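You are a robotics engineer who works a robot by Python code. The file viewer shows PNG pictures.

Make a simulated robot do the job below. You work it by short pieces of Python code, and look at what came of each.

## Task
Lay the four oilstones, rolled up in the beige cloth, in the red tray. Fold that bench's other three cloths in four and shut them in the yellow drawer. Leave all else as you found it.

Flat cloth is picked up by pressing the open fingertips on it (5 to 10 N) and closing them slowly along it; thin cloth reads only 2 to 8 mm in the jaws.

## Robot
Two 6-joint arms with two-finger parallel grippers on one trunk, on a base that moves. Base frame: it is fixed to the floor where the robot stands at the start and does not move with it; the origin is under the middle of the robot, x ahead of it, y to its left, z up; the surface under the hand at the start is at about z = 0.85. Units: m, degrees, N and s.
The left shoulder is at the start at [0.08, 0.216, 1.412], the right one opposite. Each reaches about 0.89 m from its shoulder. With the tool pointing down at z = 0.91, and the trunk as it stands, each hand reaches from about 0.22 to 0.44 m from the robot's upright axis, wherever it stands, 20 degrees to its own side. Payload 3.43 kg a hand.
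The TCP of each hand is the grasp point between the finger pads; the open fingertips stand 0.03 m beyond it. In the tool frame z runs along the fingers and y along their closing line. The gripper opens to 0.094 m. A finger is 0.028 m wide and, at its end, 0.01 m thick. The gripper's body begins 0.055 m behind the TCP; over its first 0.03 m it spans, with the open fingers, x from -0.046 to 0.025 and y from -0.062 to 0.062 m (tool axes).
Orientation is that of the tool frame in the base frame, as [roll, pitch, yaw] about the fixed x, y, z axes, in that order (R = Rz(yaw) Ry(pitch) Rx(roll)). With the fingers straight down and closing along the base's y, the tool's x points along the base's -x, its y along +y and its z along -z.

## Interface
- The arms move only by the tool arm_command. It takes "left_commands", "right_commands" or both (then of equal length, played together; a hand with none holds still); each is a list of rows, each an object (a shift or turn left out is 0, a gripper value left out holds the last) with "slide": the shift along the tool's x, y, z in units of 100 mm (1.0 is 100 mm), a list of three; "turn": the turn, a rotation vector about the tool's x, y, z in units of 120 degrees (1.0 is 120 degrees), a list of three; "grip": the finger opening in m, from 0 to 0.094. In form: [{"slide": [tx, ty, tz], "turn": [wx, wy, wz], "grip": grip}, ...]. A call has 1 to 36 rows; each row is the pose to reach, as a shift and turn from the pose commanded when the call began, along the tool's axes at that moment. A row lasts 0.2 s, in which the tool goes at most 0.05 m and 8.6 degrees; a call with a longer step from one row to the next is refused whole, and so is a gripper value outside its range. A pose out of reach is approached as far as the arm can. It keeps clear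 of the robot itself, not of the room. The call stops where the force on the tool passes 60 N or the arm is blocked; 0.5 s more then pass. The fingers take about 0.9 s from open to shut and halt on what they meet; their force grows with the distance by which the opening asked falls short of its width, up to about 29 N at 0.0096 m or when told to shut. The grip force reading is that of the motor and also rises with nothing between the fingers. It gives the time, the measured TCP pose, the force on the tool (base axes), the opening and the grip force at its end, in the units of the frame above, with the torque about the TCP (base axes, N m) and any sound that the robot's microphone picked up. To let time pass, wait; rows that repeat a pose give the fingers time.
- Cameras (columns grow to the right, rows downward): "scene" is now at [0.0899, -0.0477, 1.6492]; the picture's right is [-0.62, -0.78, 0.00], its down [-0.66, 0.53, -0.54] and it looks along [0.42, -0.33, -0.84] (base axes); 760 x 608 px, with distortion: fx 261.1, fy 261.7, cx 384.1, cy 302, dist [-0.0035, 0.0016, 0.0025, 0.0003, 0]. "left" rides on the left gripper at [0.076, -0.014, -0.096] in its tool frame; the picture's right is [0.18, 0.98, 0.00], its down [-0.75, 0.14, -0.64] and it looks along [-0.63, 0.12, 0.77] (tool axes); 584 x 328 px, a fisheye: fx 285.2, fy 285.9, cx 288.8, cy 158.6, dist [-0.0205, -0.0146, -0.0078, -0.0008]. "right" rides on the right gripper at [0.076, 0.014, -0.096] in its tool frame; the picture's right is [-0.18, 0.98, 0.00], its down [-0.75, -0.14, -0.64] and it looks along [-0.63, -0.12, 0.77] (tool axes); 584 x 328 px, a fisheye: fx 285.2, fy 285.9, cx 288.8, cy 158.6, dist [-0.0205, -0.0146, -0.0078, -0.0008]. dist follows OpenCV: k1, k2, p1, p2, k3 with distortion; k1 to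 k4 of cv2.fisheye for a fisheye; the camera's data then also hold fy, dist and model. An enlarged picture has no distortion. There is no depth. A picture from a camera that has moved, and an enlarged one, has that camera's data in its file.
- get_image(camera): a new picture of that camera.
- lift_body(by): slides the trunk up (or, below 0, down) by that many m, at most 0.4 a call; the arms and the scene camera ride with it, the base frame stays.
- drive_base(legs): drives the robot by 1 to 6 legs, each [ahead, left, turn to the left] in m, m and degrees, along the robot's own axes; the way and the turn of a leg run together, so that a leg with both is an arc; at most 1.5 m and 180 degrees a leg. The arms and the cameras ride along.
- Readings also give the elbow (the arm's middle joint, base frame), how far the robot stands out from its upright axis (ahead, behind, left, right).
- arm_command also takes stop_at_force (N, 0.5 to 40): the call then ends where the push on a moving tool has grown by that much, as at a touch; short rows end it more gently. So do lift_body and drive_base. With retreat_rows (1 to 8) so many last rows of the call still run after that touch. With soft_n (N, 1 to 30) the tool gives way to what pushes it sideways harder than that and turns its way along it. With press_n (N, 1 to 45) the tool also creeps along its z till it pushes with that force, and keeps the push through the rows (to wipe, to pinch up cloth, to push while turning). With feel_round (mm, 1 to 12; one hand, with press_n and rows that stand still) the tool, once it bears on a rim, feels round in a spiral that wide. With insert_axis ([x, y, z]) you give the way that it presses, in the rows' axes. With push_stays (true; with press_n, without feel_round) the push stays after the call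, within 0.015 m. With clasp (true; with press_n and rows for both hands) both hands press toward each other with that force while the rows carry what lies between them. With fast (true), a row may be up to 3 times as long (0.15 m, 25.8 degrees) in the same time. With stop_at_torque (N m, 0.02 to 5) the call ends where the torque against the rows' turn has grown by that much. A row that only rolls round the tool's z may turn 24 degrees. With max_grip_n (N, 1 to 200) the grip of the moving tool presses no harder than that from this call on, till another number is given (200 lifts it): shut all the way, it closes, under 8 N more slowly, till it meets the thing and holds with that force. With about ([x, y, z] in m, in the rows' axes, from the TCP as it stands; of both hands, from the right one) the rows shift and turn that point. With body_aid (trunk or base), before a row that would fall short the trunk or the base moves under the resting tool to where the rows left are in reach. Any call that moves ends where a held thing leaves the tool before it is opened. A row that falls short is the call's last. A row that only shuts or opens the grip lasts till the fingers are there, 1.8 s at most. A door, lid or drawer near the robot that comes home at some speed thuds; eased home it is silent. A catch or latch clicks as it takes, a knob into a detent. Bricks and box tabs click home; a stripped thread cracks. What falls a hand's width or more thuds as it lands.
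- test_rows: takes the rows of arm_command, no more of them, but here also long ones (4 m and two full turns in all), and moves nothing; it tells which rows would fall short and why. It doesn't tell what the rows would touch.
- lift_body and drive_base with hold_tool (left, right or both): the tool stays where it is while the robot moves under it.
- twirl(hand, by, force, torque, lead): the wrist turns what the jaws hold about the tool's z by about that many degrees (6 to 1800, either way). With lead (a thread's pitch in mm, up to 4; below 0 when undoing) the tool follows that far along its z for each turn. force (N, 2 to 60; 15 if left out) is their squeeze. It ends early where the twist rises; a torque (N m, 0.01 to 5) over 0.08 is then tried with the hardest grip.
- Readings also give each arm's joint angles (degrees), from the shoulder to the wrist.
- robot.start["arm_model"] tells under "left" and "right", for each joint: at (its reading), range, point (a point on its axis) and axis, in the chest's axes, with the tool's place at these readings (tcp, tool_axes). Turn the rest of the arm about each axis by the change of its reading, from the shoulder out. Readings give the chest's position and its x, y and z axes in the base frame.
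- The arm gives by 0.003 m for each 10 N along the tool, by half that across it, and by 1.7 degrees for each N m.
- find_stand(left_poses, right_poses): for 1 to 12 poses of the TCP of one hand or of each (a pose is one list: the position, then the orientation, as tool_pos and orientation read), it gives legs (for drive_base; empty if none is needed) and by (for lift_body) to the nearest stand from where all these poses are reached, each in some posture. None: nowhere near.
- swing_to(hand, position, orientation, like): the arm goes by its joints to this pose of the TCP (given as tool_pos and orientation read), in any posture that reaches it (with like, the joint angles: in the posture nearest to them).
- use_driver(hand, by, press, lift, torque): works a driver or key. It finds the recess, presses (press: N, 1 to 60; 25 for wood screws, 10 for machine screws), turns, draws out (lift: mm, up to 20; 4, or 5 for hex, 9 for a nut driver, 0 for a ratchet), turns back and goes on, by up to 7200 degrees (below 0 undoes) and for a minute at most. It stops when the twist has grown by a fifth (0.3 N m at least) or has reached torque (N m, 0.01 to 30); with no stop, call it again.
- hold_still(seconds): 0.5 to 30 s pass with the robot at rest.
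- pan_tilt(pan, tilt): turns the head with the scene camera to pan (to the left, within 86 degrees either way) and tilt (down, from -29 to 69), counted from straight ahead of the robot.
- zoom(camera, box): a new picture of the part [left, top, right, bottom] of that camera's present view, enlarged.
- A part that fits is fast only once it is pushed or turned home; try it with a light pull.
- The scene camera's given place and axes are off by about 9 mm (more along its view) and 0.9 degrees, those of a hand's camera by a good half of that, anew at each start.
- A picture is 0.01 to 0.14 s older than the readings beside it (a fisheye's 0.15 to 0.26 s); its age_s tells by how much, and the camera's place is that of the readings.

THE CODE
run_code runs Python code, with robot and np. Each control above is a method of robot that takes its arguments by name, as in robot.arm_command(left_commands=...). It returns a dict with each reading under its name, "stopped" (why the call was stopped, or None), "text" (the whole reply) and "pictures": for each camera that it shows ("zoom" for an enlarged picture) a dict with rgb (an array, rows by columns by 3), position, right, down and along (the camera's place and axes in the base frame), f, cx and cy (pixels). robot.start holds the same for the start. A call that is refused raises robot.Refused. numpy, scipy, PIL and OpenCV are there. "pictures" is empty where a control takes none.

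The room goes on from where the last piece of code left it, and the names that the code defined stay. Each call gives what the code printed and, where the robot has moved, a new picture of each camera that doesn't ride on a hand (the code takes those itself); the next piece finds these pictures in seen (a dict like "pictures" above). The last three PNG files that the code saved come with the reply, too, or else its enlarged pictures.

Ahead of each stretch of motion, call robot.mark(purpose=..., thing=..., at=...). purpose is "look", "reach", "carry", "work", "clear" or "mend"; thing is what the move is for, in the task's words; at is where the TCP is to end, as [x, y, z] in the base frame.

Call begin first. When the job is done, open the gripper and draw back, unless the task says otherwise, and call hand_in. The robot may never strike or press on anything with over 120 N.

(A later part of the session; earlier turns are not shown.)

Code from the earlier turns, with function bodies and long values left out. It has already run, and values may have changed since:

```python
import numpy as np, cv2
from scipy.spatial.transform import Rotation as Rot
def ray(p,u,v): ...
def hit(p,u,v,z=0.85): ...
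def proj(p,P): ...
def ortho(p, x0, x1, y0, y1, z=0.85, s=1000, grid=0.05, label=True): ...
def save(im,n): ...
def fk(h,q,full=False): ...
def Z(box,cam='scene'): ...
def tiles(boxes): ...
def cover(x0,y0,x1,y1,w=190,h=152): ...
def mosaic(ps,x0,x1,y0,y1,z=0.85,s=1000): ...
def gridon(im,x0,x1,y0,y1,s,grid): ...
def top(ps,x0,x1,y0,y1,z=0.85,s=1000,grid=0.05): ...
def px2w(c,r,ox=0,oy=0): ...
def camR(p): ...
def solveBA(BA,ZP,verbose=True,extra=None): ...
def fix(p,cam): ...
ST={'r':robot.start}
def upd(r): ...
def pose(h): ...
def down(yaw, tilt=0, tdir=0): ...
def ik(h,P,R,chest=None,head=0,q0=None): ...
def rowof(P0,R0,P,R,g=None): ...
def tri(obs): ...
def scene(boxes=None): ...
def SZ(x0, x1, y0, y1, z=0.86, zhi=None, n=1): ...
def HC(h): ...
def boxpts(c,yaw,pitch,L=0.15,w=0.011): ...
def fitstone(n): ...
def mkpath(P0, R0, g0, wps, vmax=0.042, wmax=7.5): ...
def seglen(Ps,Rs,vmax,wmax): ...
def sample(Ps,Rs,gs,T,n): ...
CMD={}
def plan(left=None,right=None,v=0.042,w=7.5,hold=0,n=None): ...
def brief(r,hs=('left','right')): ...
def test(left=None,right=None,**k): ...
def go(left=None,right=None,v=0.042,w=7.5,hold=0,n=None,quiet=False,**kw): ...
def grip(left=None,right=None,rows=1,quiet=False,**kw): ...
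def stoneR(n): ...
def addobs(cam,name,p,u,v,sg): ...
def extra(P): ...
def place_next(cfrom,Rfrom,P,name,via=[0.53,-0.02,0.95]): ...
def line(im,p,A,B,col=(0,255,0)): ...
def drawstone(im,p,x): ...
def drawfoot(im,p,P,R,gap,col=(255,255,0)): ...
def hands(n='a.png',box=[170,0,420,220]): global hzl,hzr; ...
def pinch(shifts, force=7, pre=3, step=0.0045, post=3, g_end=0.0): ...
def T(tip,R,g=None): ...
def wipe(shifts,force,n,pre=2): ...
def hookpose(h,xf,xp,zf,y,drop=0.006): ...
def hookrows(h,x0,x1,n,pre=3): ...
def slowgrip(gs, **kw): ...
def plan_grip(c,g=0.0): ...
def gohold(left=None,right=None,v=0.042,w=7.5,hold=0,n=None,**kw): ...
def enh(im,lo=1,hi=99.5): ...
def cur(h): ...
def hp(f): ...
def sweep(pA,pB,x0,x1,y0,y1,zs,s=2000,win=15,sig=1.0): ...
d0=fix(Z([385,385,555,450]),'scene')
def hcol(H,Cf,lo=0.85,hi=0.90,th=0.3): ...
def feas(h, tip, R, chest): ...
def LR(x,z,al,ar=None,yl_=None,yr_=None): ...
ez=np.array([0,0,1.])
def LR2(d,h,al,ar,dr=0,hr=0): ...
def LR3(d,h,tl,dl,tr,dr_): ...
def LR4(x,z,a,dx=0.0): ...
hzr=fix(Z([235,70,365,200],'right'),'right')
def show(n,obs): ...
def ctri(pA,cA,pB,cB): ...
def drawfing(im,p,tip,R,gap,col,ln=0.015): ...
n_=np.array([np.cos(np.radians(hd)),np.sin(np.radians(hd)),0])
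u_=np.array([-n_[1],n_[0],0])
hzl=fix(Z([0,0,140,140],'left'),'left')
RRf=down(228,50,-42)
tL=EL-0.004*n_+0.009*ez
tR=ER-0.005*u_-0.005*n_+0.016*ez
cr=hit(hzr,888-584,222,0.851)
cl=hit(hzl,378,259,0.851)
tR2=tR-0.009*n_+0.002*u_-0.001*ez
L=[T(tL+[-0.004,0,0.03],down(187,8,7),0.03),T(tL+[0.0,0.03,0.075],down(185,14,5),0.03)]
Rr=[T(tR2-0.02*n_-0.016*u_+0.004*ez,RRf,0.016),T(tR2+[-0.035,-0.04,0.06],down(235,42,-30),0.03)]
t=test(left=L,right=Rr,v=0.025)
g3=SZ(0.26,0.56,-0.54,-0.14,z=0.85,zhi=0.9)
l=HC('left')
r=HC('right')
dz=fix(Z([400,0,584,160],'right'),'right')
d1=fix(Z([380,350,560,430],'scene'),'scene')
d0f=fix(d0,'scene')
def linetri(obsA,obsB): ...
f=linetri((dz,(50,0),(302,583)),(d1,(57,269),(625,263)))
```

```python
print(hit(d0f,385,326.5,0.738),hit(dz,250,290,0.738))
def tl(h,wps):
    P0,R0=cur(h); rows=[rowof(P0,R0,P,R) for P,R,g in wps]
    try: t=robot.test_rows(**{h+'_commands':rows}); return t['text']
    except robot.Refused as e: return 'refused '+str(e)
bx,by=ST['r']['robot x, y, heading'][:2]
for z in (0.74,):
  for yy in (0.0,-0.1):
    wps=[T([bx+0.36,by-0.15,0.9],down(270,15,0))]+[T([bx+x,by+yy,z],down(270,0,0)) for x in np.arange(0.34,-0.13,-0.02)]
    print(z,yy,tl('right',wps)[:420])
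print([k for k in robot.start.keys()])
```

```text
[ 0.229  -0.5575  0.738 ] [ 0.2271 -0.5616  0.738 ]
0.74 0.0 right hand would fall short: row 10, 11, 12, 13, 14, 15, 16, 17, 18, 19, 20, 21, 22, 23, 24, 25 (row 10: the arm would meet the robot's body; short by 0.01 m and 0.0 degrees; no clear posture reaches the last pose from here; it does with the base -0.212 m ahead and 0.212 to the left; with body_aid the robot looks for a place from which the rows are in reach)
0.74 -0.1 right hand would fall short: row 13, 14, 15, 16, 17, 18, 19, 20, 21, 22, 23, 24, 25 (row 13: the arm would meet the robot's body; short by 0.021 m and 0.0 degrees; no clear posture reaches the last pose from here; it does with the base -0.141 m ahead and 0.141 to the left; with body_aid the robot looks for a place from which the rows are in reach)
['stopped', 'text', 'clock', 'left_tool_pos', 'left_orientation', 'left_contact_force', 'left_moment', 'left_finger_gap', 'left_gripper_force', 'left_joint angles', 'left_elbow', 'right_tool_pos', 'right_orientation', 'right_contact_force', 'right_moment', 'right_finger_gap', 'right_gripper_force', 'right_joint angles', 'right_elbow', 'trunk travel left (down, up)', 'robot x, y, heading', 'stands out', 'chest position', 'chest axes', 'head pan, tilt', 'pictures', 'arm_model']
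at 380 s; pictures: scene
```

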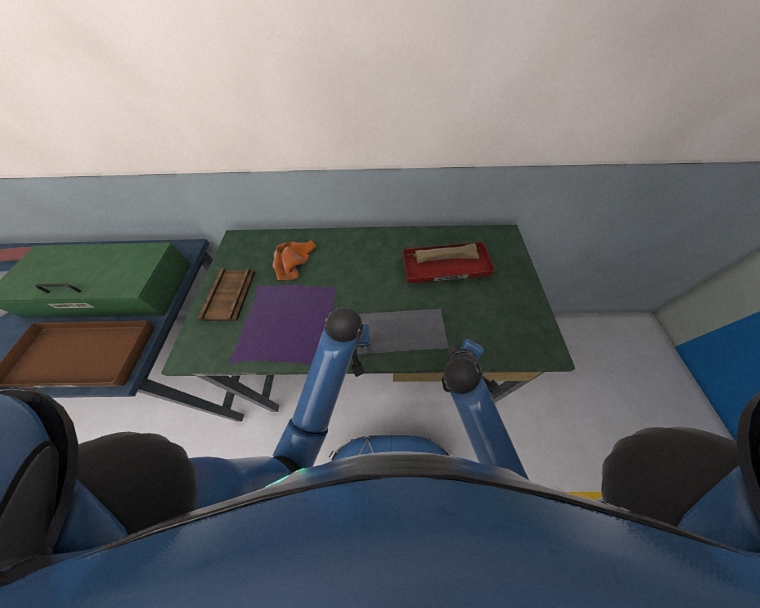

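```python
robot.mark(purpose='reach',thing='yellow drawer handle',at=[0.195,-0.545,0.785])
r=upd(robot.drive_base(legs=[[-0.12,0,0]])); CMD.clear(); print(r['robot x, y, heading'])
bar=np.array([0.228,-0.545,0.738]); RH=down(270,35,0); zH=RH.apply([0,0,1])
Rr=[T([0.195,-0.54,0.86],down(255,37,-12),0.036),T(bar-0.035*zH,RH,0.036)]
t=test(right=Rr)
if 'short' not in t['text']:
    go(right=Rr)
    hzr=fix(Z([170,0,420,250],'right'),'right'); save(enh(hzr['rgb']),'a.png')
    d2=SZ(0.15,0.30,-0.68,-0.44,z=0.70,zhi=0.85); save(enh(d2['rgb']),'b.png')
    save(enh(HC('left')['rgb']),'c.png')
```

```text
[-0.2203, -0.304, 0.2]
7 rows: every row is in reach
t=383.8 stopped=None
 right [ 0.1914 -0.5453  0.791 ] [-145.     0.1  -89.9] F=[ 0.7 -0.7  0.8] gap=0.0350 gf=0.0
 right joints allow a turn about the tool's z of: [270.0, -70.0]
at 384 s; pictures: scene, a.png, b.png, c.png
```

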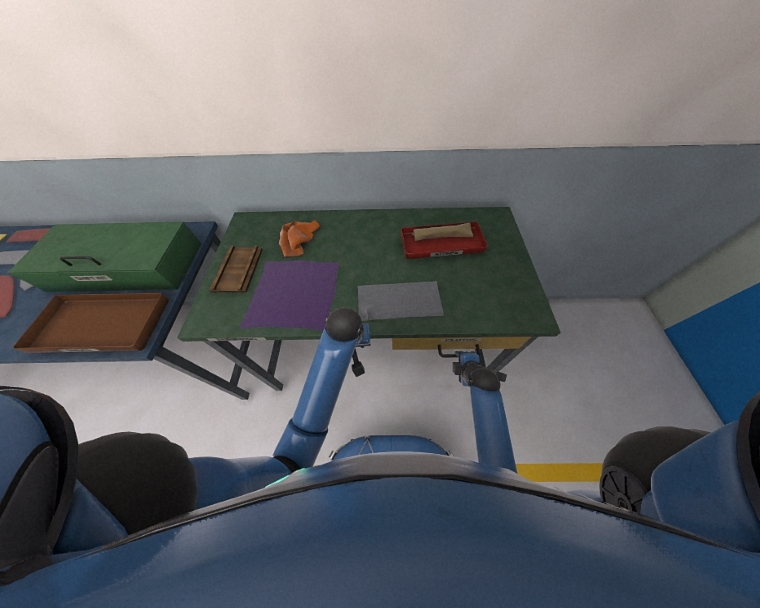

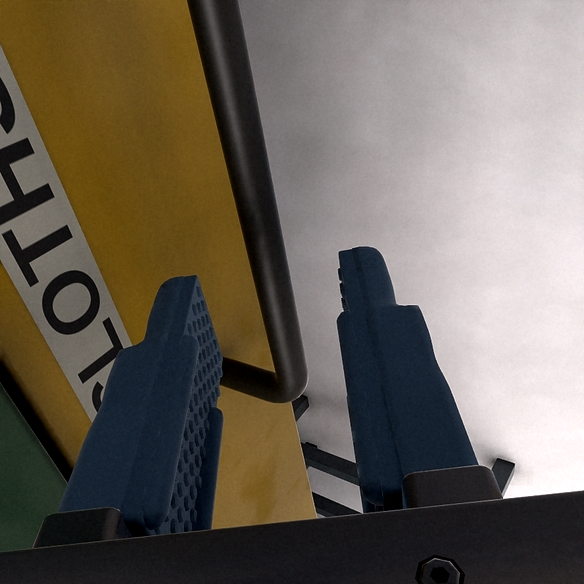

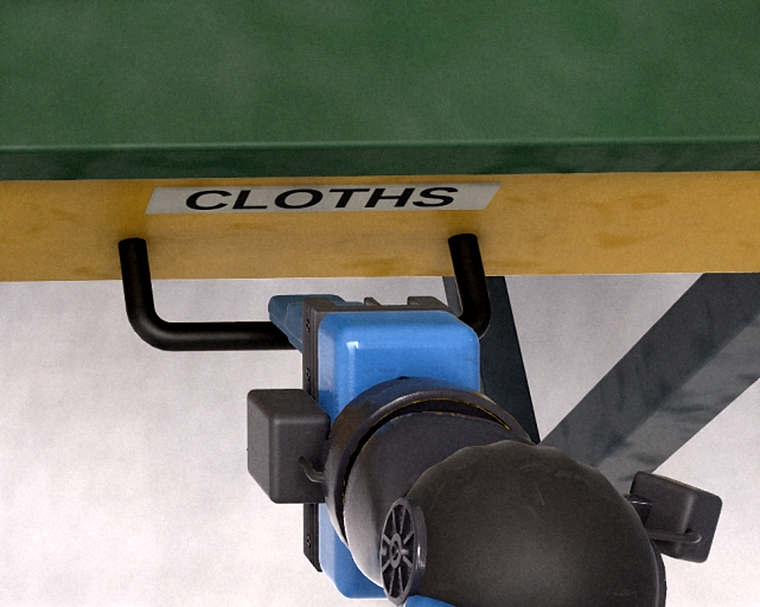

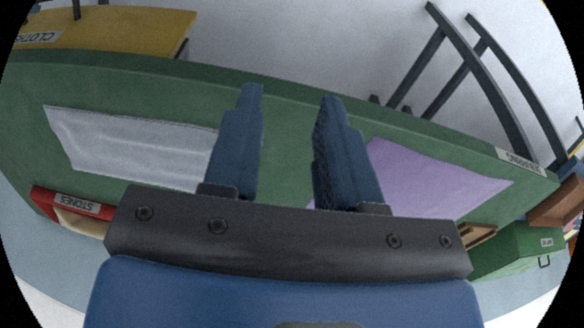

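```python
f=linetri((hzr,(214,0),(287,350)),(d2,(175,336),(268,335))); print('bar',f(-0.51),f(-0.55))
f=linetri((hzr,(214,0),(287,350)),(d0f,(320,327),(450,326))); print('bar',f(-0.51),f(-0.55))
show('bend L',[(hzr,291,388),(d2,148,330),(dz,291,405)])
show('post L',[(d2,132,246),(dz,219,448)])
print(hit(d2,200,350,0.738)-hit(d2,200,322,0.738))
gs=SZ(0.28,0.52,-0.52,-0.16,z=0.85); save(top(gs,0.28,0.52,-0.52,-0.16,z=0.853,s=2500),'a.png')
tz=SZ(0.60,0.80,-0.72,-0.37,z=0.87); save(enh(tz['rgb']),'b.png')
```

```text
bar [ 0.2287 -0.51    0.7413] [ 0.2286 -0.55    0.7412]
bar [ 0.2286 -0.51    0.7413] [ 0.2286 -0.55    0.7413]
bend L [ 0.2298 -0.4901  0.7421] [1.3, 4.5, 4.3]
post L [ 0.2688 -0.4868  0.7415] [0.2, 0.1]
[-0.0122  0.0016  0.    ]
at 384 s; pictures: a.png, b.png
```

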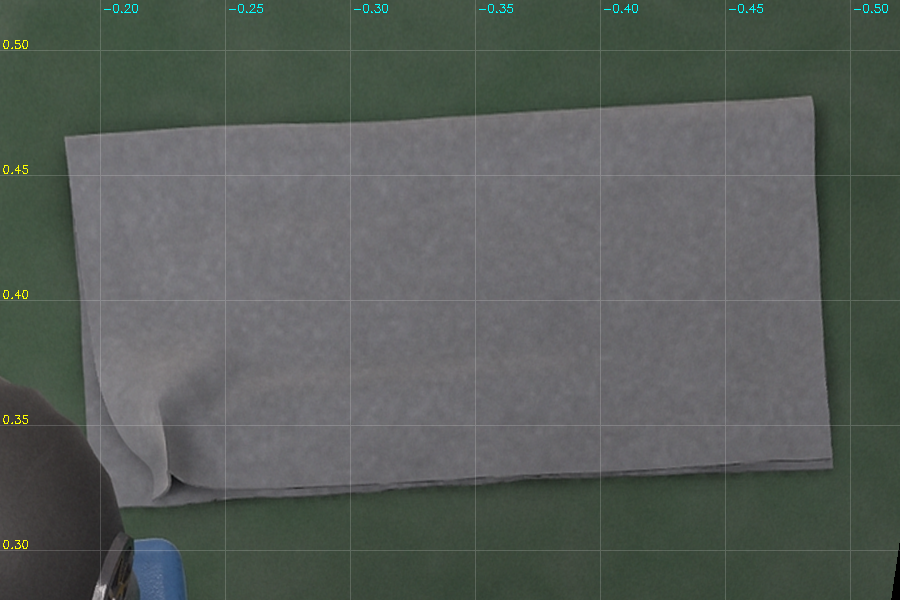

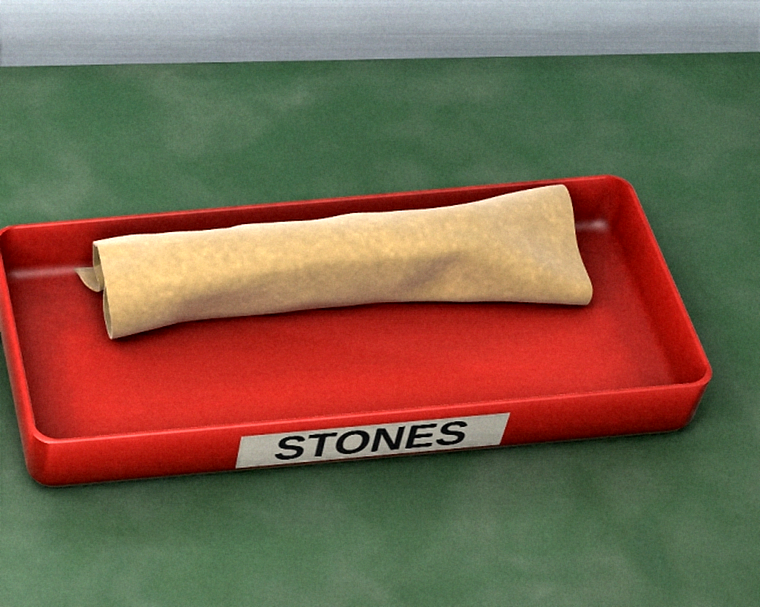

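```python
bar=np.array([0.2286,-0.545,0.7413])
def HP(Tr,a,g): 
    R=down(270,a,0); return (bar-[Tr,0,0]-0.008*R.apply([0,0,1]),R,g)
robot.mark(purpose='reach',thing='yellow drawer handle',at=[float(v) for v in HP(0,35,0)[0]])
r=go(right=[HP(0,35,0.034)],v=0.02)
r=grip(right=0.0)
if 0.007<r['right_finger_gap']<0.015:
    Rr=[HP(0.02,35,0),HP(0.08,28,0),HP(0.16,16,0)]
    t=test(right=Rr,v=0.02)
    if 'short' not in t['text']:
        robot.mark(purpose='work',thing='yellow drawer: open',at=[float(v) for v in Rr[-1][0]])
        r=gohold(right=Rr,v=0.02,stop_at_force=25)
        print(r['right_moment'])
        d2=SZ(0.0,0.30,-0.83,-0.28,z=0.70,zhi=0.85); save(enh(d2['rgb']),'a.png')
        save(np.hstack([enh(HC('left')['rgb']),enh(HC('right')['rgb'])]),'b.png')
```

```text
t=384.9 stopped=None
 right [ 0.2253 -0.5453  0.7476] [-145.     0.1  -89.9] F=[-1.4 -0.6  0.6] gap=0.0350 gf=0.1
 right joints allow a turn about the tool's z of: [270.0, -70.0]
t=385.8 stopped=None
 right [ 0.2245 -0.5453  0.7504] [-144.7   -0.1  -89.7] F=[-1.3  0.9  6.9] gap=0.0118 gf=28.9
 right joints allow a turn about the tool's z of: [270.0, -70.0]
10 rows: every row is in reach
t=392.6 stopped=None
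 right [ 0.0691 -0.545   0.7517] [-163.4   -0.4  -89.8] F=[ 5.  -1.1 10.4] gap=0.0118 gf=28.9
 right joints allow a turn about the tool's z of: [270.0, -70.0]
[-0.3, 0.28, 0.28]
at 393 s; pictures: scene, a.png, b.png
```

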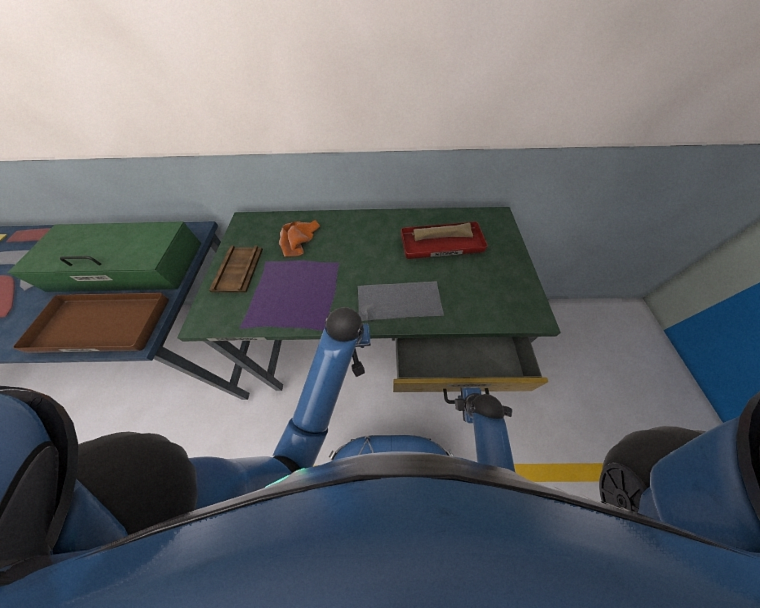

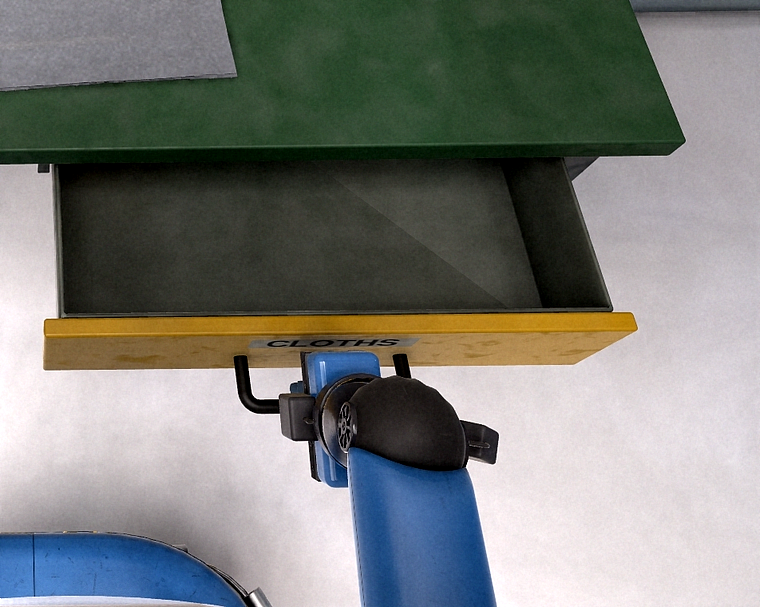

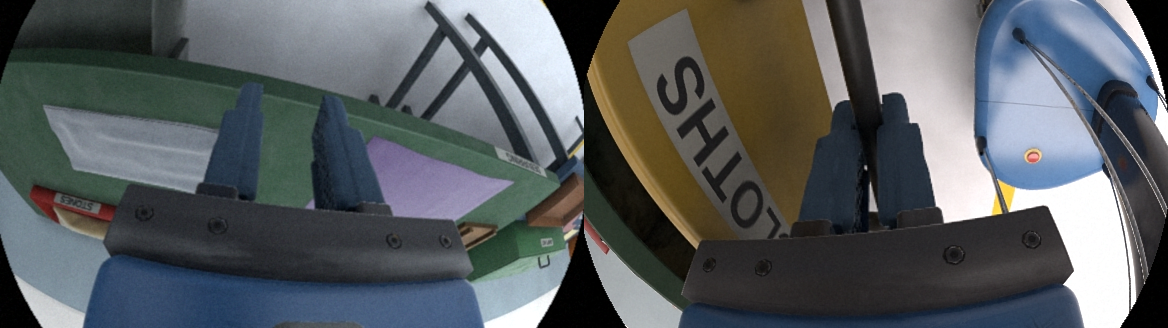

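```python
robot.mark(purpose='work',thing='yellow drawer: open',at=[-0.07,-0.545,0.752])
r=upd(robot.drive_base(legs=[[-0.14,0,0]],stop_at_force=14)); CMD.clear(); brief(r,['right']); print(r['robot x, y, heading'],r['text'][:200])
d2=SZ(-0.08,0.36,-0.83,-0.28,z=0.70,zhi=0.85); save(enh(d2['rgb']),'a.png')
save(np.hstack([enh(HC('left')['rgb']),enh(HC('right')['rgb'])]),'b.png')
```

```text
t=396.0 stopped=None
 right [-0.0702 -0.545   0.7517] [-163.7   -0.3  -89.8] F=[ 3.9 -1.7 11.7] gap=0.0118 gf=29.0
[-0.364, -0.3061, -0.1] clock: 396.0
left_tool_pos: [0.0525, -0.2021, 0.9637]
left_orientation: [179.9, 13.7, -175.2]
left_contact_force: [-1.6, 1.0, 0.3]
left_moment: [-0.21, -0.29, -0.04]
left_finger_gap: 0.03
left_gripper
at 396 s; pictures: scene, a.png, b.png
```

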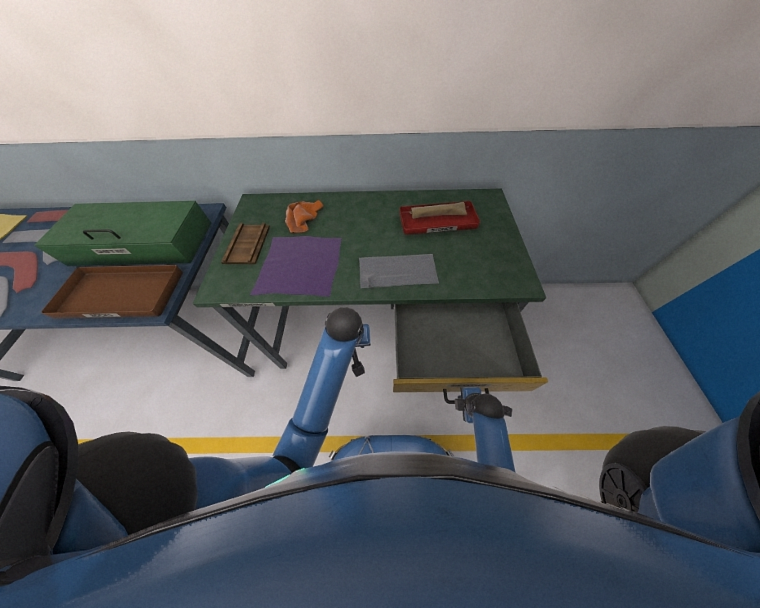

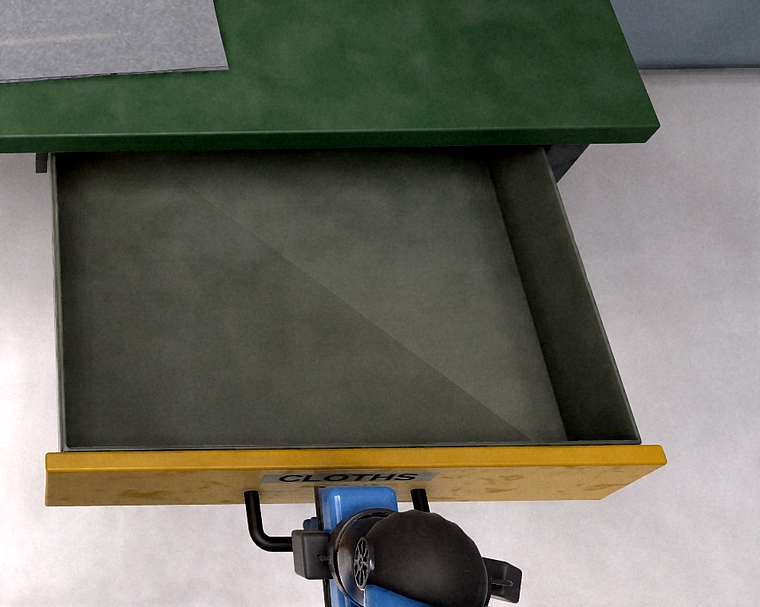

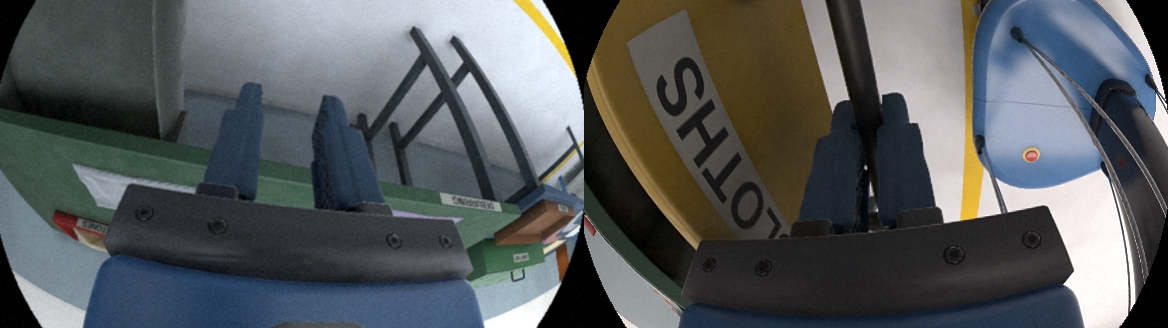

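```python
def hitx(p,u,v,x):
    w=ray(p,u,v); o=np.array(p['position']); return o+w*(x-o[0])/w[0]
def hity(p,u,v,y):
    w=ray(p,u,v); o=np.array(p['position']); return o+w*(y-o[1])/w[1]
print('panel',hitx(d2,47,470,-0.030),hitx(d2,47,505,-0.030),hitx(d2,666,462,-0.030),hitx(d2,601,498,-0.030))
for z in (0.79,0.80,0.81):
    print(z,'rimR',hit(d2,633,440,z),hit(d2,541,148,z),'rimL',hit(d2,66,446,z),hit(d2,55,155,z),'outL',hit(d2,59,446,z))
yR=hit(d2,633,440,0.80)[1]
print('floor',hity(d2,565,438,yR),hity(d2,490,170,yR))
l=HC('left'); r=HC('right')
cz=fix(Z([380,0,584,230],'right'),'right'); save(enh(cz['rgb']),'a.png')
lz=fix(Z([0,0,240,170],'left'),'left'); save(enh(lz['rgb']),'b.png')
```

```text
panel [-0.03   -0.3137  0.827 ] [-0.03   -0.3152  0.7151] [-0.03   -0.7901  0.8279] [-0.03   -0.7913  0.7163]
0.79 rimR [-0.0018 -0.7923  0.79  ] [ 0.2789 -0.7955  0.79  ] rimL [-0.0008 -0.3306  0.79  ] [ 0.2797 -0.3303  0.79  ] outL [-0.0008 -0.3248  0.79  ]
0.8 rimR [-0.0047 -0.7865  0.8   ] [ 0.2727 -0.7897  0.8   ] rimL [-0.0037 -0.3302  0.8   ] [ 0.2735 -0.3299  0.8   ] outL [-0.0037 -0.3245  0.8   ]
0.81 rimR [-0.0076 -0.7807  0.81  ] [ 0.2666 -0.7839  0.81  ] rimL [-0.0066 -0.3298  0.81  ] [ 0.2673 -0.3295  0.81  ] outL [-0.0066 -0.3242  0.81  ]
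floor [ 0.0282 -0.7865  0.6951] [ 0.3072 -0.7865  0.7018]
at 396 s; pictures: a.png, b.png
```

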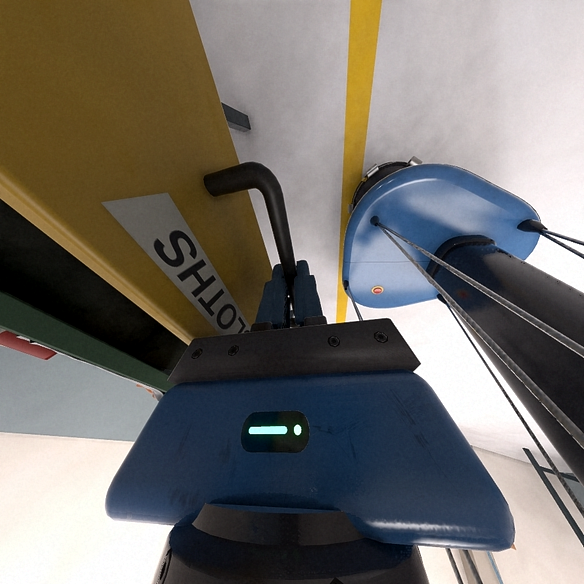

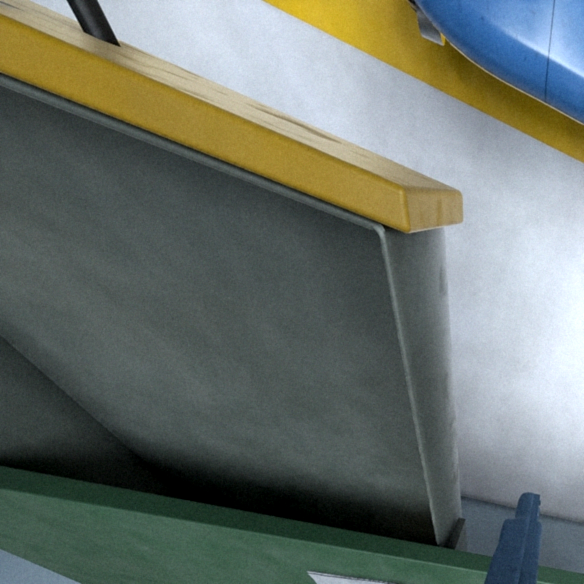

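```python
show('panel top front',[(lz,404,186),(d2,47,470)])
show('panel top back',[(lz,408,232),(d2,47,453)])
pb=show('rim corner',[(lz,383,229),(d2,62,448)])
show('panel bottom',[(lz,461,191),(d2,47,505)])
for yy in (-0.323,-0.326): print('box bottom',hity(lz,445,232,yy),hity(lz,460,510,yy),'rim',hity(lz,386,260,yy-0.002),hity(lz,436,540,yy-0.002))
for z in (0.815,0.82): 
    yR=hit(d2,633,440,z)[1]; print(z,yR,hity(d2,565,438,yR),hity(d2,490,170,hit(d2,541,148,z)[1]))
```

```text
panel top front [-0.0259 -0.314   0.8115] [0.1, 0.0]
panel top back [-0.0114 -0.3147  0.8111] [2.2, 1.2]
rim corner [-0.009  -0.3265  0.8147] [1.3, 0.7]
panel bottom [-0.0262 -0.3155  0.6988] [0.1, 0.0]
box bottom [-0.0048 -0.323   0.7188] [ 0.2846 -0.323   0.7253] rim [ 0.0019 -0.325   0.8217] [ 0.2455 -0.325   0.8237]
box bottom [-0.0036 -0.326   0.7089] [ 0.2948 -0.326   0.7156] rim [ 0.0033 -0.328   0.815 ] [ 0.2542 -0.328   0.8171]
0.815 -0.7778605299890899 [ 0.0233 -0.7779  0.712 ] [ 0.3009 -0.781   0.7125]
0.82 -0.7749813228783223 [ 0.0217 -0.775   0.7176] [ 0.2976 -0.7781  0.7181]
at 396 s; pictures: none, as the robot has not moved
```

```python
d3=SZ(-0.16,-0.02,-0.68,-0.48,z=0.80,zhi=0.90); save(enh(d3['rgb']),'a.png')
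P,R=pose('right'); im=enh(d3['rgb']).copy()
def boxl(im,p,P,R,lo,hi,col):
    import itertools
    C=np.array(list(itertools.product(*zip(lo,hi))))
    for i in range(8):
        for j in range(i):
            if (C[i]!=C[j]).sum()==1: line(im,p,P+R.apply(C[i]),P+R.apply(C[j]),col)
boxl(im,d3,P,R,[0.07,-0.003,-0.13],[0.10,0.031,-0.096],(255,255,0)); boxl(im,d3,P,R,[-0.046,-0.062,-0.085],[0.025,0.062,-0.055],(255,0,0))
save(im,'a.png')
def chk(base,poses,cz=1.4115):
    for h,(P,R,g) in poses:
        q,e,el=ik(h,P,R,chest=[base[0],base[1],cz],head=base[2]); print(h,np.round(P,3),q,e,el)
S2=(0.0,-0.09,-55)
chk(S2,[('left',T([0.457,-0.337,0.851],down(3.7))),('right',T([0.343,-0.344,0.851],down(183.7))),
 ('left',T([0.44,-0.37,1.02],down(3.7,28,-90))),('right',T([0.326,-0.37,1.02],down(183.7,28,-90))),
 ('left',T([0.148,-0.60,1.0],down(0,22,-90))),('right',T([0.034,-0.60,1.0],down(180,22,-90))),
 ('left',T([0.148,-0.74,0.87],down(0,25,-90))),('right',T([0.034,-0.74,0.87],down(180,25,-90))),
 ('left',T([0.148,-0.66,0.87],down(0,25,-90))),('right',T([0.034,-0.66,0.87],down(180,25,-90))),
 ('left',T([0.148,-0.58,0.73],down(0,25,-90))),('right',T([0.034,-0.58,0.73],down(180,25,-90))),
 ('left',T([0.148,-0.50,0.73],down(0,25,-90))),('right',T([0.034,-0.50,0.73],down(180,25,-90))),
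 ('left',T([0.148,-0.42,0.73],down(0,15,-90))),('right',T([0.034,-0.42,0.73],down(180,15,-90)))])
```

```text
left [ 0.457 -0.337  0.881] [   3.    5.    0.   98.   -0. -102. -124.] 0.0 [ 0.263 -0.085  1.054]
right [ 0.343 -0.344  0.881] [-47.  20.   0.  77.   0. -97. -12.] 0.0 [ 0.026 -0.301  1.084]
left [ 0.44  -0.356  1.046] [   9.    2.    0.  128.   20. -108. -120.] 0.0 [ 0.256 -0.067  1.051]
right [ 0.326 -0.356  1.046] [ -58.   19.    0.  103.  -33. -115.  -18.] 0.088 [ 0.024 -0.271  1.082]
left [ 0.148 -0.589  1.028] [-44.  25.   0.  93.  -3. -96. -82.] 0.0 [ 0.194 -0.218  1.1  ]
right [ 0.034 -0.589  1.028] [  -0.   -4.    0.  132.  -13. -110.  -61.] 0.0 [-0.122 -0.291  1.048]
left [ 0.148 -0.727  0.897] [-42.  55.   0.  13.  -4. -40. -81.] 0.079 [ 0.184 -0.348  1.235]
right [ 0.034 -0.727  0.897] [ 11.   7.   0.  95. -10. -79. -66.] 0.0 [-0.098 -0.351  1.056]
left [ 0.148 -0.647  0.897] [-43.  31.   0.  60.  -4. -65. -81.] 0.0 [ 0.192 -0.246  1.119]
right [ 0.034 -0.647  0.897] [  5.  -4.   0. 107. -12. -81. -60.] 0.0 [-0.126 -0.286  1.048]
left [ 0.148 -0.567  0.757] [-44.  22.   0.  47.  -6. -45. -77.] 0.0 [ 0.194 -0.201  1.09 ]
right [ 0.034 -0.567  0.757] [ -4. -12.   0.  89. -18. -59. -44.] 0.0 [-0.157 -0.247  1.05 ]
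left [ 0.148 -0.487  0.757] [-46.   6.   0.  70.  -6. -52. -76.] 0.0 [ 0.207 -0.107  1.056]
right [ 0.034 -0.487  0.757] [-19. -21.   0.  96. -23. -62. -28.] 0.0 [-0.206 -0.224  1.059]
left [ 0.148 -0.412  0.759] [-48.  -1.   0.  81.  -4. -65. -76.] 0.0 [ 0.216 -0.061  1.049]
right [ 0.034 -0.412  0.759] [-29. -25.   0. 101. -14. -70. -22.] 0.0 [-0.236 -0.228  1.067]
at 396 s; pictures: a.png
```

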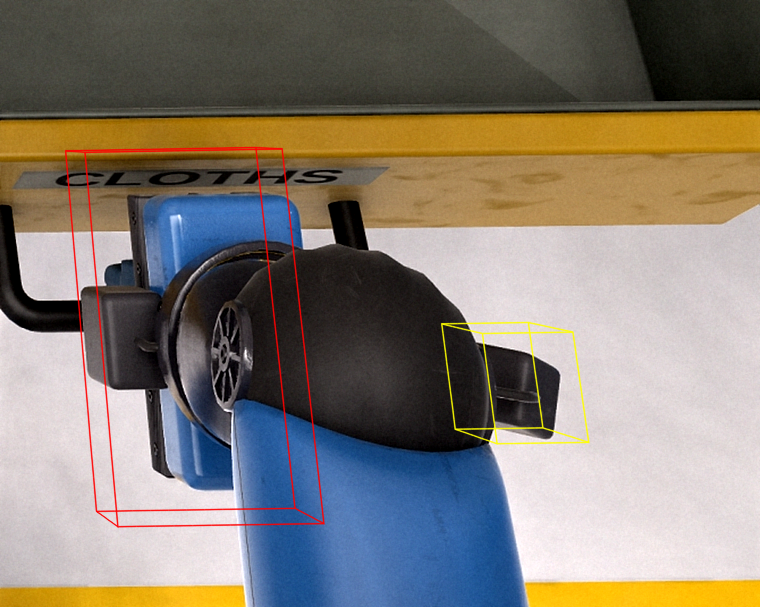

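```python
def base(): 
    b=ST['r']['robot x, y, heading']; return (b[0],b[1],b[2])
def rel(wp,S,Sn=None):
    # the waypoint as it must be now so that, after driving to S, it is wp
    Sn=Sn or base(); Ra=Rot.from_euler('z',Sn[2]-S[2],degrees=True); P,R,g=wp
    return (Ra.apply(np.array(P)-[S[0],S[1],0])+[Sn[0],Sn[1],0],Ra*R,g)
def leg(S,Sn=None):
    Sn=Sn or base(); th=S[2]-Sn[2]; d=Rot.from_euler('z',-Sn[2]-th/2,degrees=True).apply([S[0]-Sn[0],S[1]-Sn[1],0])/np.sinc(th/360)
    return [float(d[0]),float(d[1]),float(th)]
S2=(0.0,-0.125,-55)
hL=rel(T([0.463,-0.33,0.925],down(3.7,4,-130),0.03),S2); hR=rel(T([0.338,-0.34,0.925],down(183.7,5,-20),0.03),S2)
P,R=cur('right'); zt=R.apply([0,0,1])
Rr=[(P-0.035*zt+[-0.004,0,0],R,0.034),T([-0.065,-0.50,0.88],down(262,12,10),0.03),hR]
PL,RLc=cur('left')
L=[(PL+[0,0.02,-0.003],down(160,10,0),0.03),(PL*0.4+hL[0]*0.6,down(115,7,-30),0.03),hL]
t=test(left=L,right=Rr); print(leg(S2))
if 'short' not in t['text']:
    robot.mark(purpose='clear',thing='yellow drawer handle',at=[float(v) for v in hR[0]])
    grip(right=0.034,quiet=True)
    go(left=L,right=Rr)
    robot.mark(purpose='reach',thing='grey cloth, middle of the strip',at=[0.463,-0.33,0.955])
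    r=upd(robot.drive_base(legs=[leg(S2)])); CMD.clear(); brief(r); print(r['robot x, y, heading'])
    save(np.hstack([enh(HC('left')['rgb']),enh(HC('right')['rgb'])]),'b.png')
```

```text
23 rows: every row is in reach
[0.24835468714195594, 0.34185106147074956, -54.9]
t=402.8 stopped=None
 left [ 0.0702 -0.0438  0.9524] [176.8   2.5  58.5] F=[-1.2  3.4 -0.5] gap=0.0300 gf=0.0
 right [ 0.0048 -0.1552  0.9547] [-178.2    4.7 -121.5] F=[ 0.8  1.7 -0.9] gap=0.0308 gf=0.0
 left joints allow a turn about the tool's z of: [0.0, 0.0]
 right joints allow a turn about the tool's z of: [80.0, -160.0]
t=405.9 stopped=None
 left [ 0.4589 -0.3202  0.9534] [176.8   2.4   3.3] F=[ 1.6  0.2 -0.3] gap=0.0300 gf=0.1
 right [ 0.33   -0.3309  0.9554] [-177.9    4.6 -176.7] F=[ 2.1  0.5 -1.2] gap=0.0308 gf=0.1
[0.001, -0.1164, -54.9]
at 406 s; pictures: scene, b.png
```

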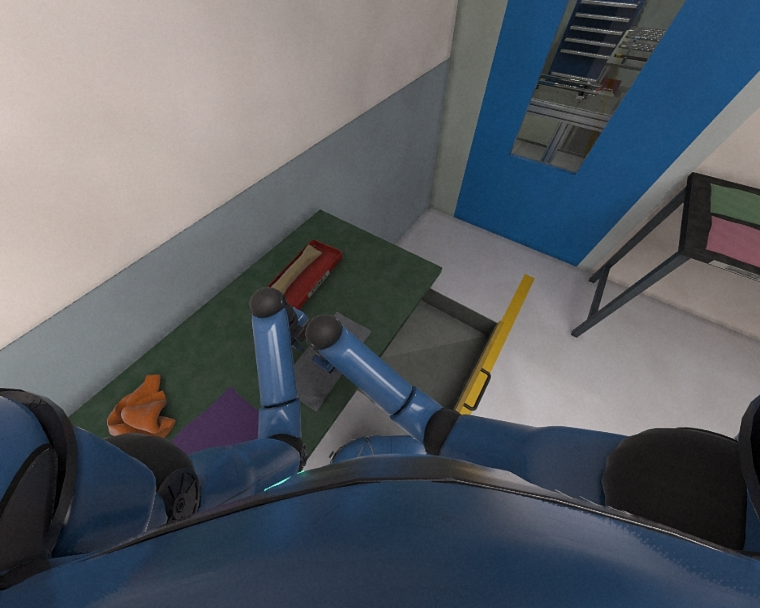

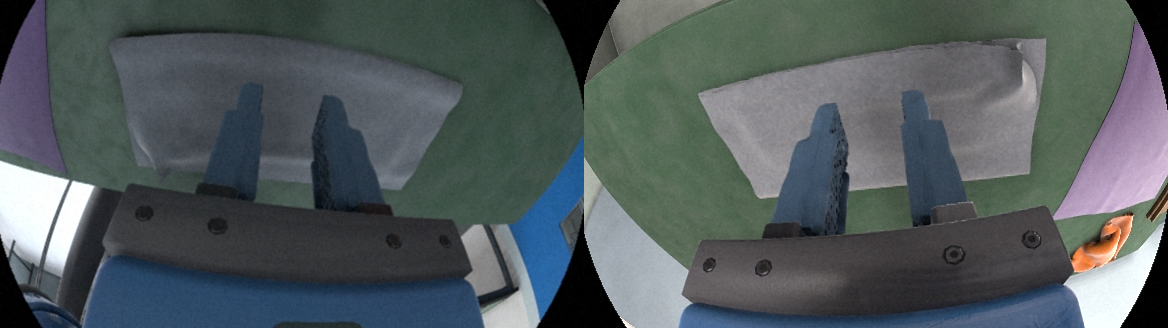

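```python
l=HC('left'); r=HC('right')
save(np.hstack([np.array(top([l],0.28,0.52,-0.52,-0.16,z=0.853,s=2000)),np.array(top([r],0.28,0.52,-0.52,-0.16,z=0.853,s=2000))]),'a.png')
SL=show('spine L',[(l,110,41),(r,1030-584,173)]); SR=show('spine R',[(l,462,84),(r,758-584,198)])
NL=show('near L',[(r,1046-584,39),(l,136,165)]); NR=show('near R',[(r,698-584,94),(l,401,190)])
print(hit(l,110,41,0.855),hit(l,462,84,0.855),hit(r,1046-584,39,0.851),hit(r,698-584,94,0.852))
```

```text
spine L [ 0.4589 -0.1856  0.8615] [2.6, 1.9]
spine R [ 0.4824 -0.4893  0.8498] [3.1, 2.4]
near L [ 0.3179 -0.195   0.8492] [0.4, 0.3]
near R [ 0.3349 -0.4962  0.8479] [0.1, 0.1]
[ 0.4568 -0.1842  0.855 ] [ 0.4844 -0.4802  0.855 ] [ 0.3173 -0.1957  0.851 ] [ 0.333  -0.4923  0.852 ]
at 406 s; pictures: a.png
```

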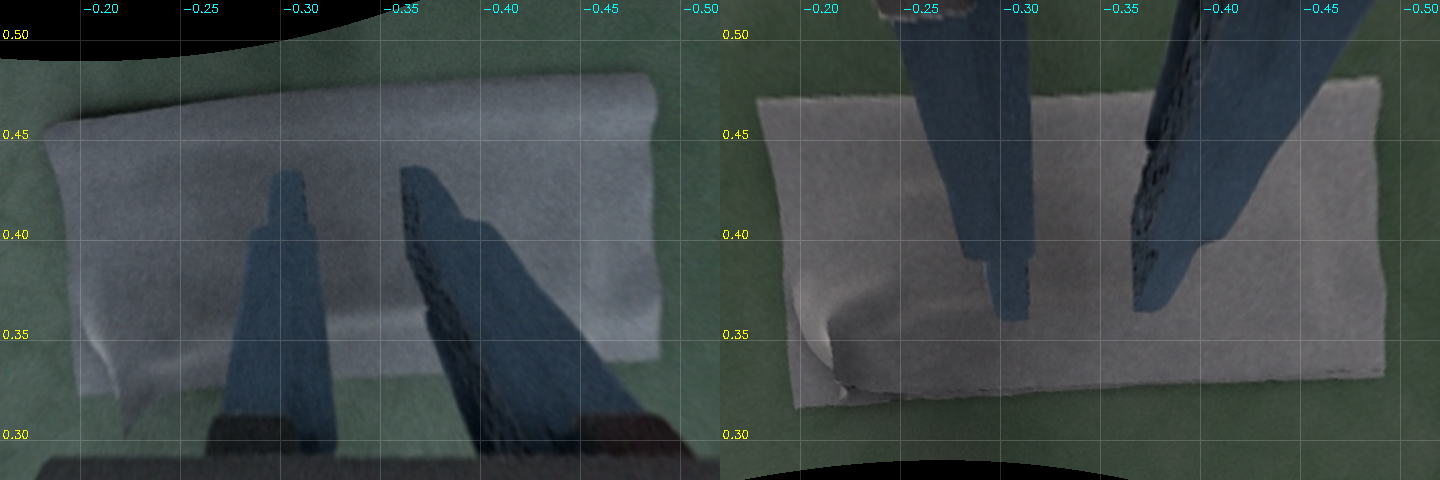

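```python
RL2=down(3.6,1.5,183); RR2=down(183.6,2,3)
pL=np.array([0.4545,-0.336,0.856]); pR=np.array([0.3415,-0.343,0.856])
L=[T(pL+[0.002,0.002,0.02],RL2,0.032),T(pL,RL2,0.032)]; Rr=[T(pR+[-0.001,0.002,0.02],RR2,0.032),T(pR,RR2,0.032)]
t=test(left=L,right=Rr,v=0.025)
if 'short' not in t['text']:
    robot.mark(purpose='reach',thing='grey cloth, middle of the strip',at=[0.4545,-0.336,0.883])
    go(left=L,right=Rr,v=0.025)
    pinch({'left':[0,0,0],'right':[0,0,0]},force=7,pre=2,step=0.005,post=1)
    save(np.hstack([enh(HC('left')['rgb']),enh(HC('right')['rgb'])]),'b.png')
    g3=SZ(0.28,0.52,-0.52,-0.16,z=0.85); save(enh(g3['rgb']),'a.png')
```

```text
5 rows: every row is in reach
t=407.4 stopped=None
 left [ 0.4561 -0.3359  0.8854] [-179.8    1.7    3.4] F=[0.9 3.3 1.4] gap=0.0300 gf=0.1
 right [ 0.3414 -0.343   0.8853] [-179.8    2.  -176.4] F=[2.5 0.6 1.5] gap=0.0308 gf=0.1
 left joints allow a turn about the tool's z of: [40.0, -290.0]
 right joints allow a turn about the tool's z of: [180.0, -160.0]
t=413.5 stopped=None
 left [ 0.4555 -0.3361  0.882 ] [179.7   1.6   3.8] F=[-1.8 -0.2  6.9] gap=0.0023 gf=28.8
 right [ 0.3419 -0.3427  0.8826] [-180.     2.1 -176.4] F=[1.6 0.  8.9] gap=0.0023 gf=29.1
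 left joints allow a turn about the tool's z of: [40.0, -290.0]
 right joints allow a turn about the tool's z of: [180.0, -160.0]
at 414 s; pictures: scene, b.png, a.png
```

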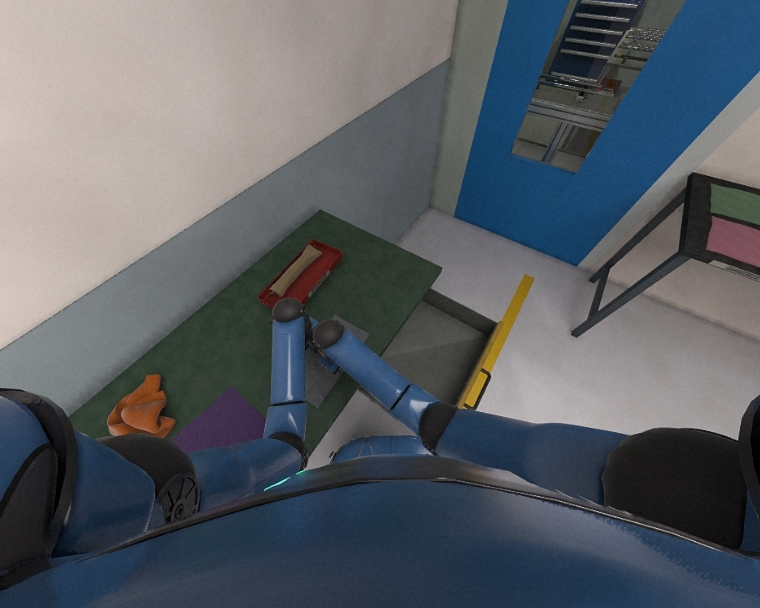

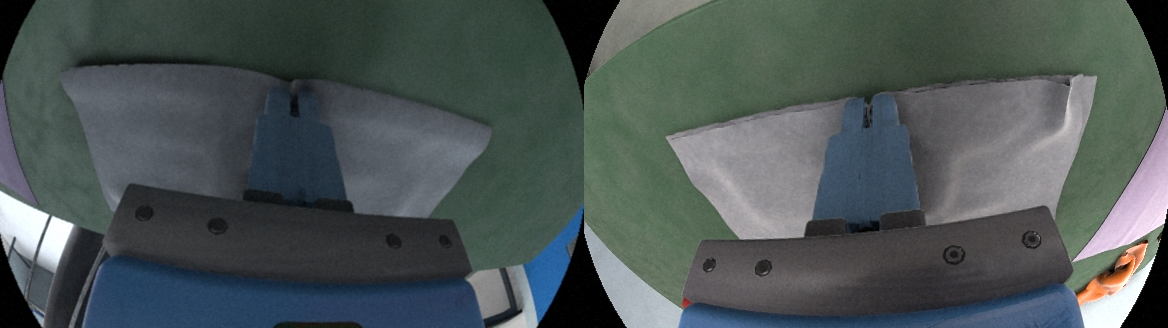

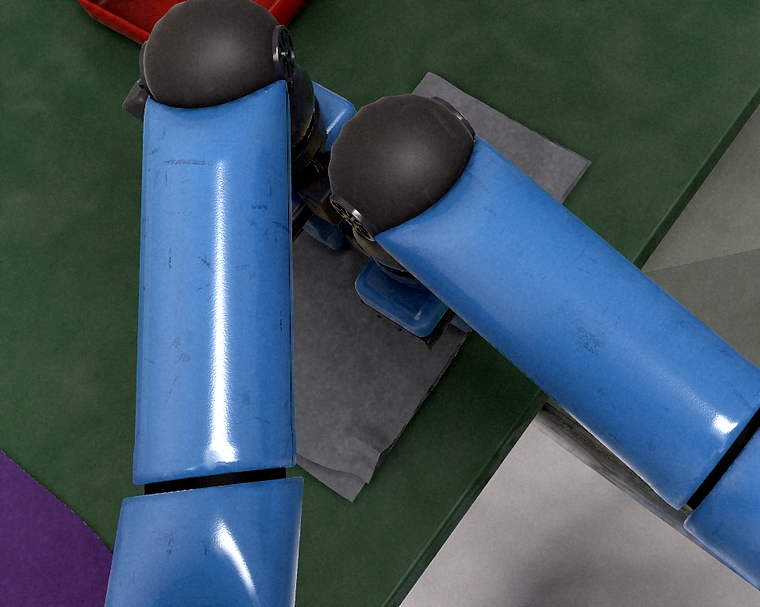

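```python
hzl=fix(Z([250,55,340,145],'left'),'left'); hzr=fix(Z([240,65,330,155],'right'),'right')
save(np.hstack([enh(hzl['rgb']),enh(hzr['rgb'])]),'a.png')
hz2=fix(Z([430,50,530,150],'right'),'right'); hz3=fix(Z([60,90,160,190],'right'),'right')
save(np.hstack([enh(hz3['rgb']),enh(hz2['rgb'])]),'b.png')
```

```text
at 414 s; pictures: a.png, b.png
```

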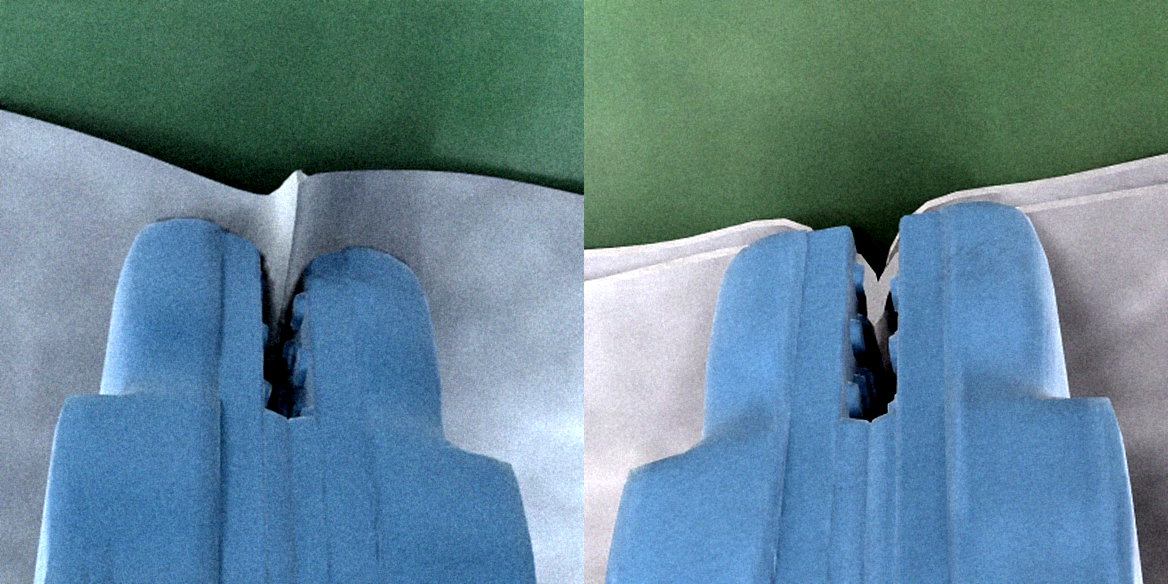

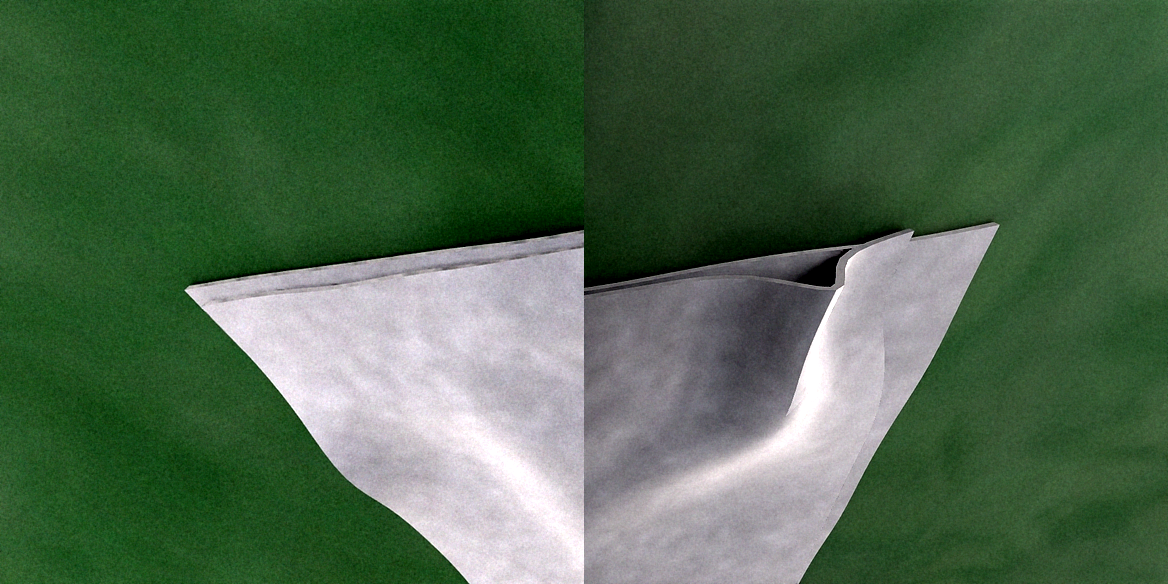

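```python
def PR2(xl,y,z,al,dl,ar,dr,yaw=0.0,sep=0.113):
    a=np.radians(yaw); d=np.array([np.cos(a),np.sin(a),0])*sep; p=np.array([xl,y,z])
    return T(p,down(yaw,al,dl),0),T(p-d,down(180+yaw,ar,dr),0)
pts=[(0.455,-0.336,0.89,2,-140,3,-20,3.6),(0.452,-0.342,0.95,11,-92,13,-50,3),(0.44,-0.36,1.005,24,-85,27,-52,2)]
L=[PR2(*p)[0] for p in pts]; Rr=[PR2(*p)[1] for p in pts]
t=test(left=L,right=Rr,v=0.025)
if 'short' not in t['text']:
    robot.mark(purpose='work',thing='grey cloth: second fold',at=[float(v) for v in L[-1][0]])
    gohold(left=L,right=Rr,v=0.025)
    save(np.hstack([enh(HC('left')['rgb']),enh(HC('right')['rgb'])]),'b.png')
    g3=SZ(0.28,0.52,-0.45,-0.25,z=0.85,zhi=1.0); save(enh(g3['rgb']),'a.png')
```

```text
8 rows: right hand would fall short: row 7, 8 (row 7: the arm would meet the robot's body; short by 0.021 m and 5.0 degrees; no clear posture reaches the last pose from here; it does with the base 0.0 m ahead and 0.1 to the left; it does with the tool turned by [14.0, 1.0, 4.0] degrees about the base axes; with body_aid the robot looks for a place from which the rows are in reach)
at 414 s; pictures: scene
```

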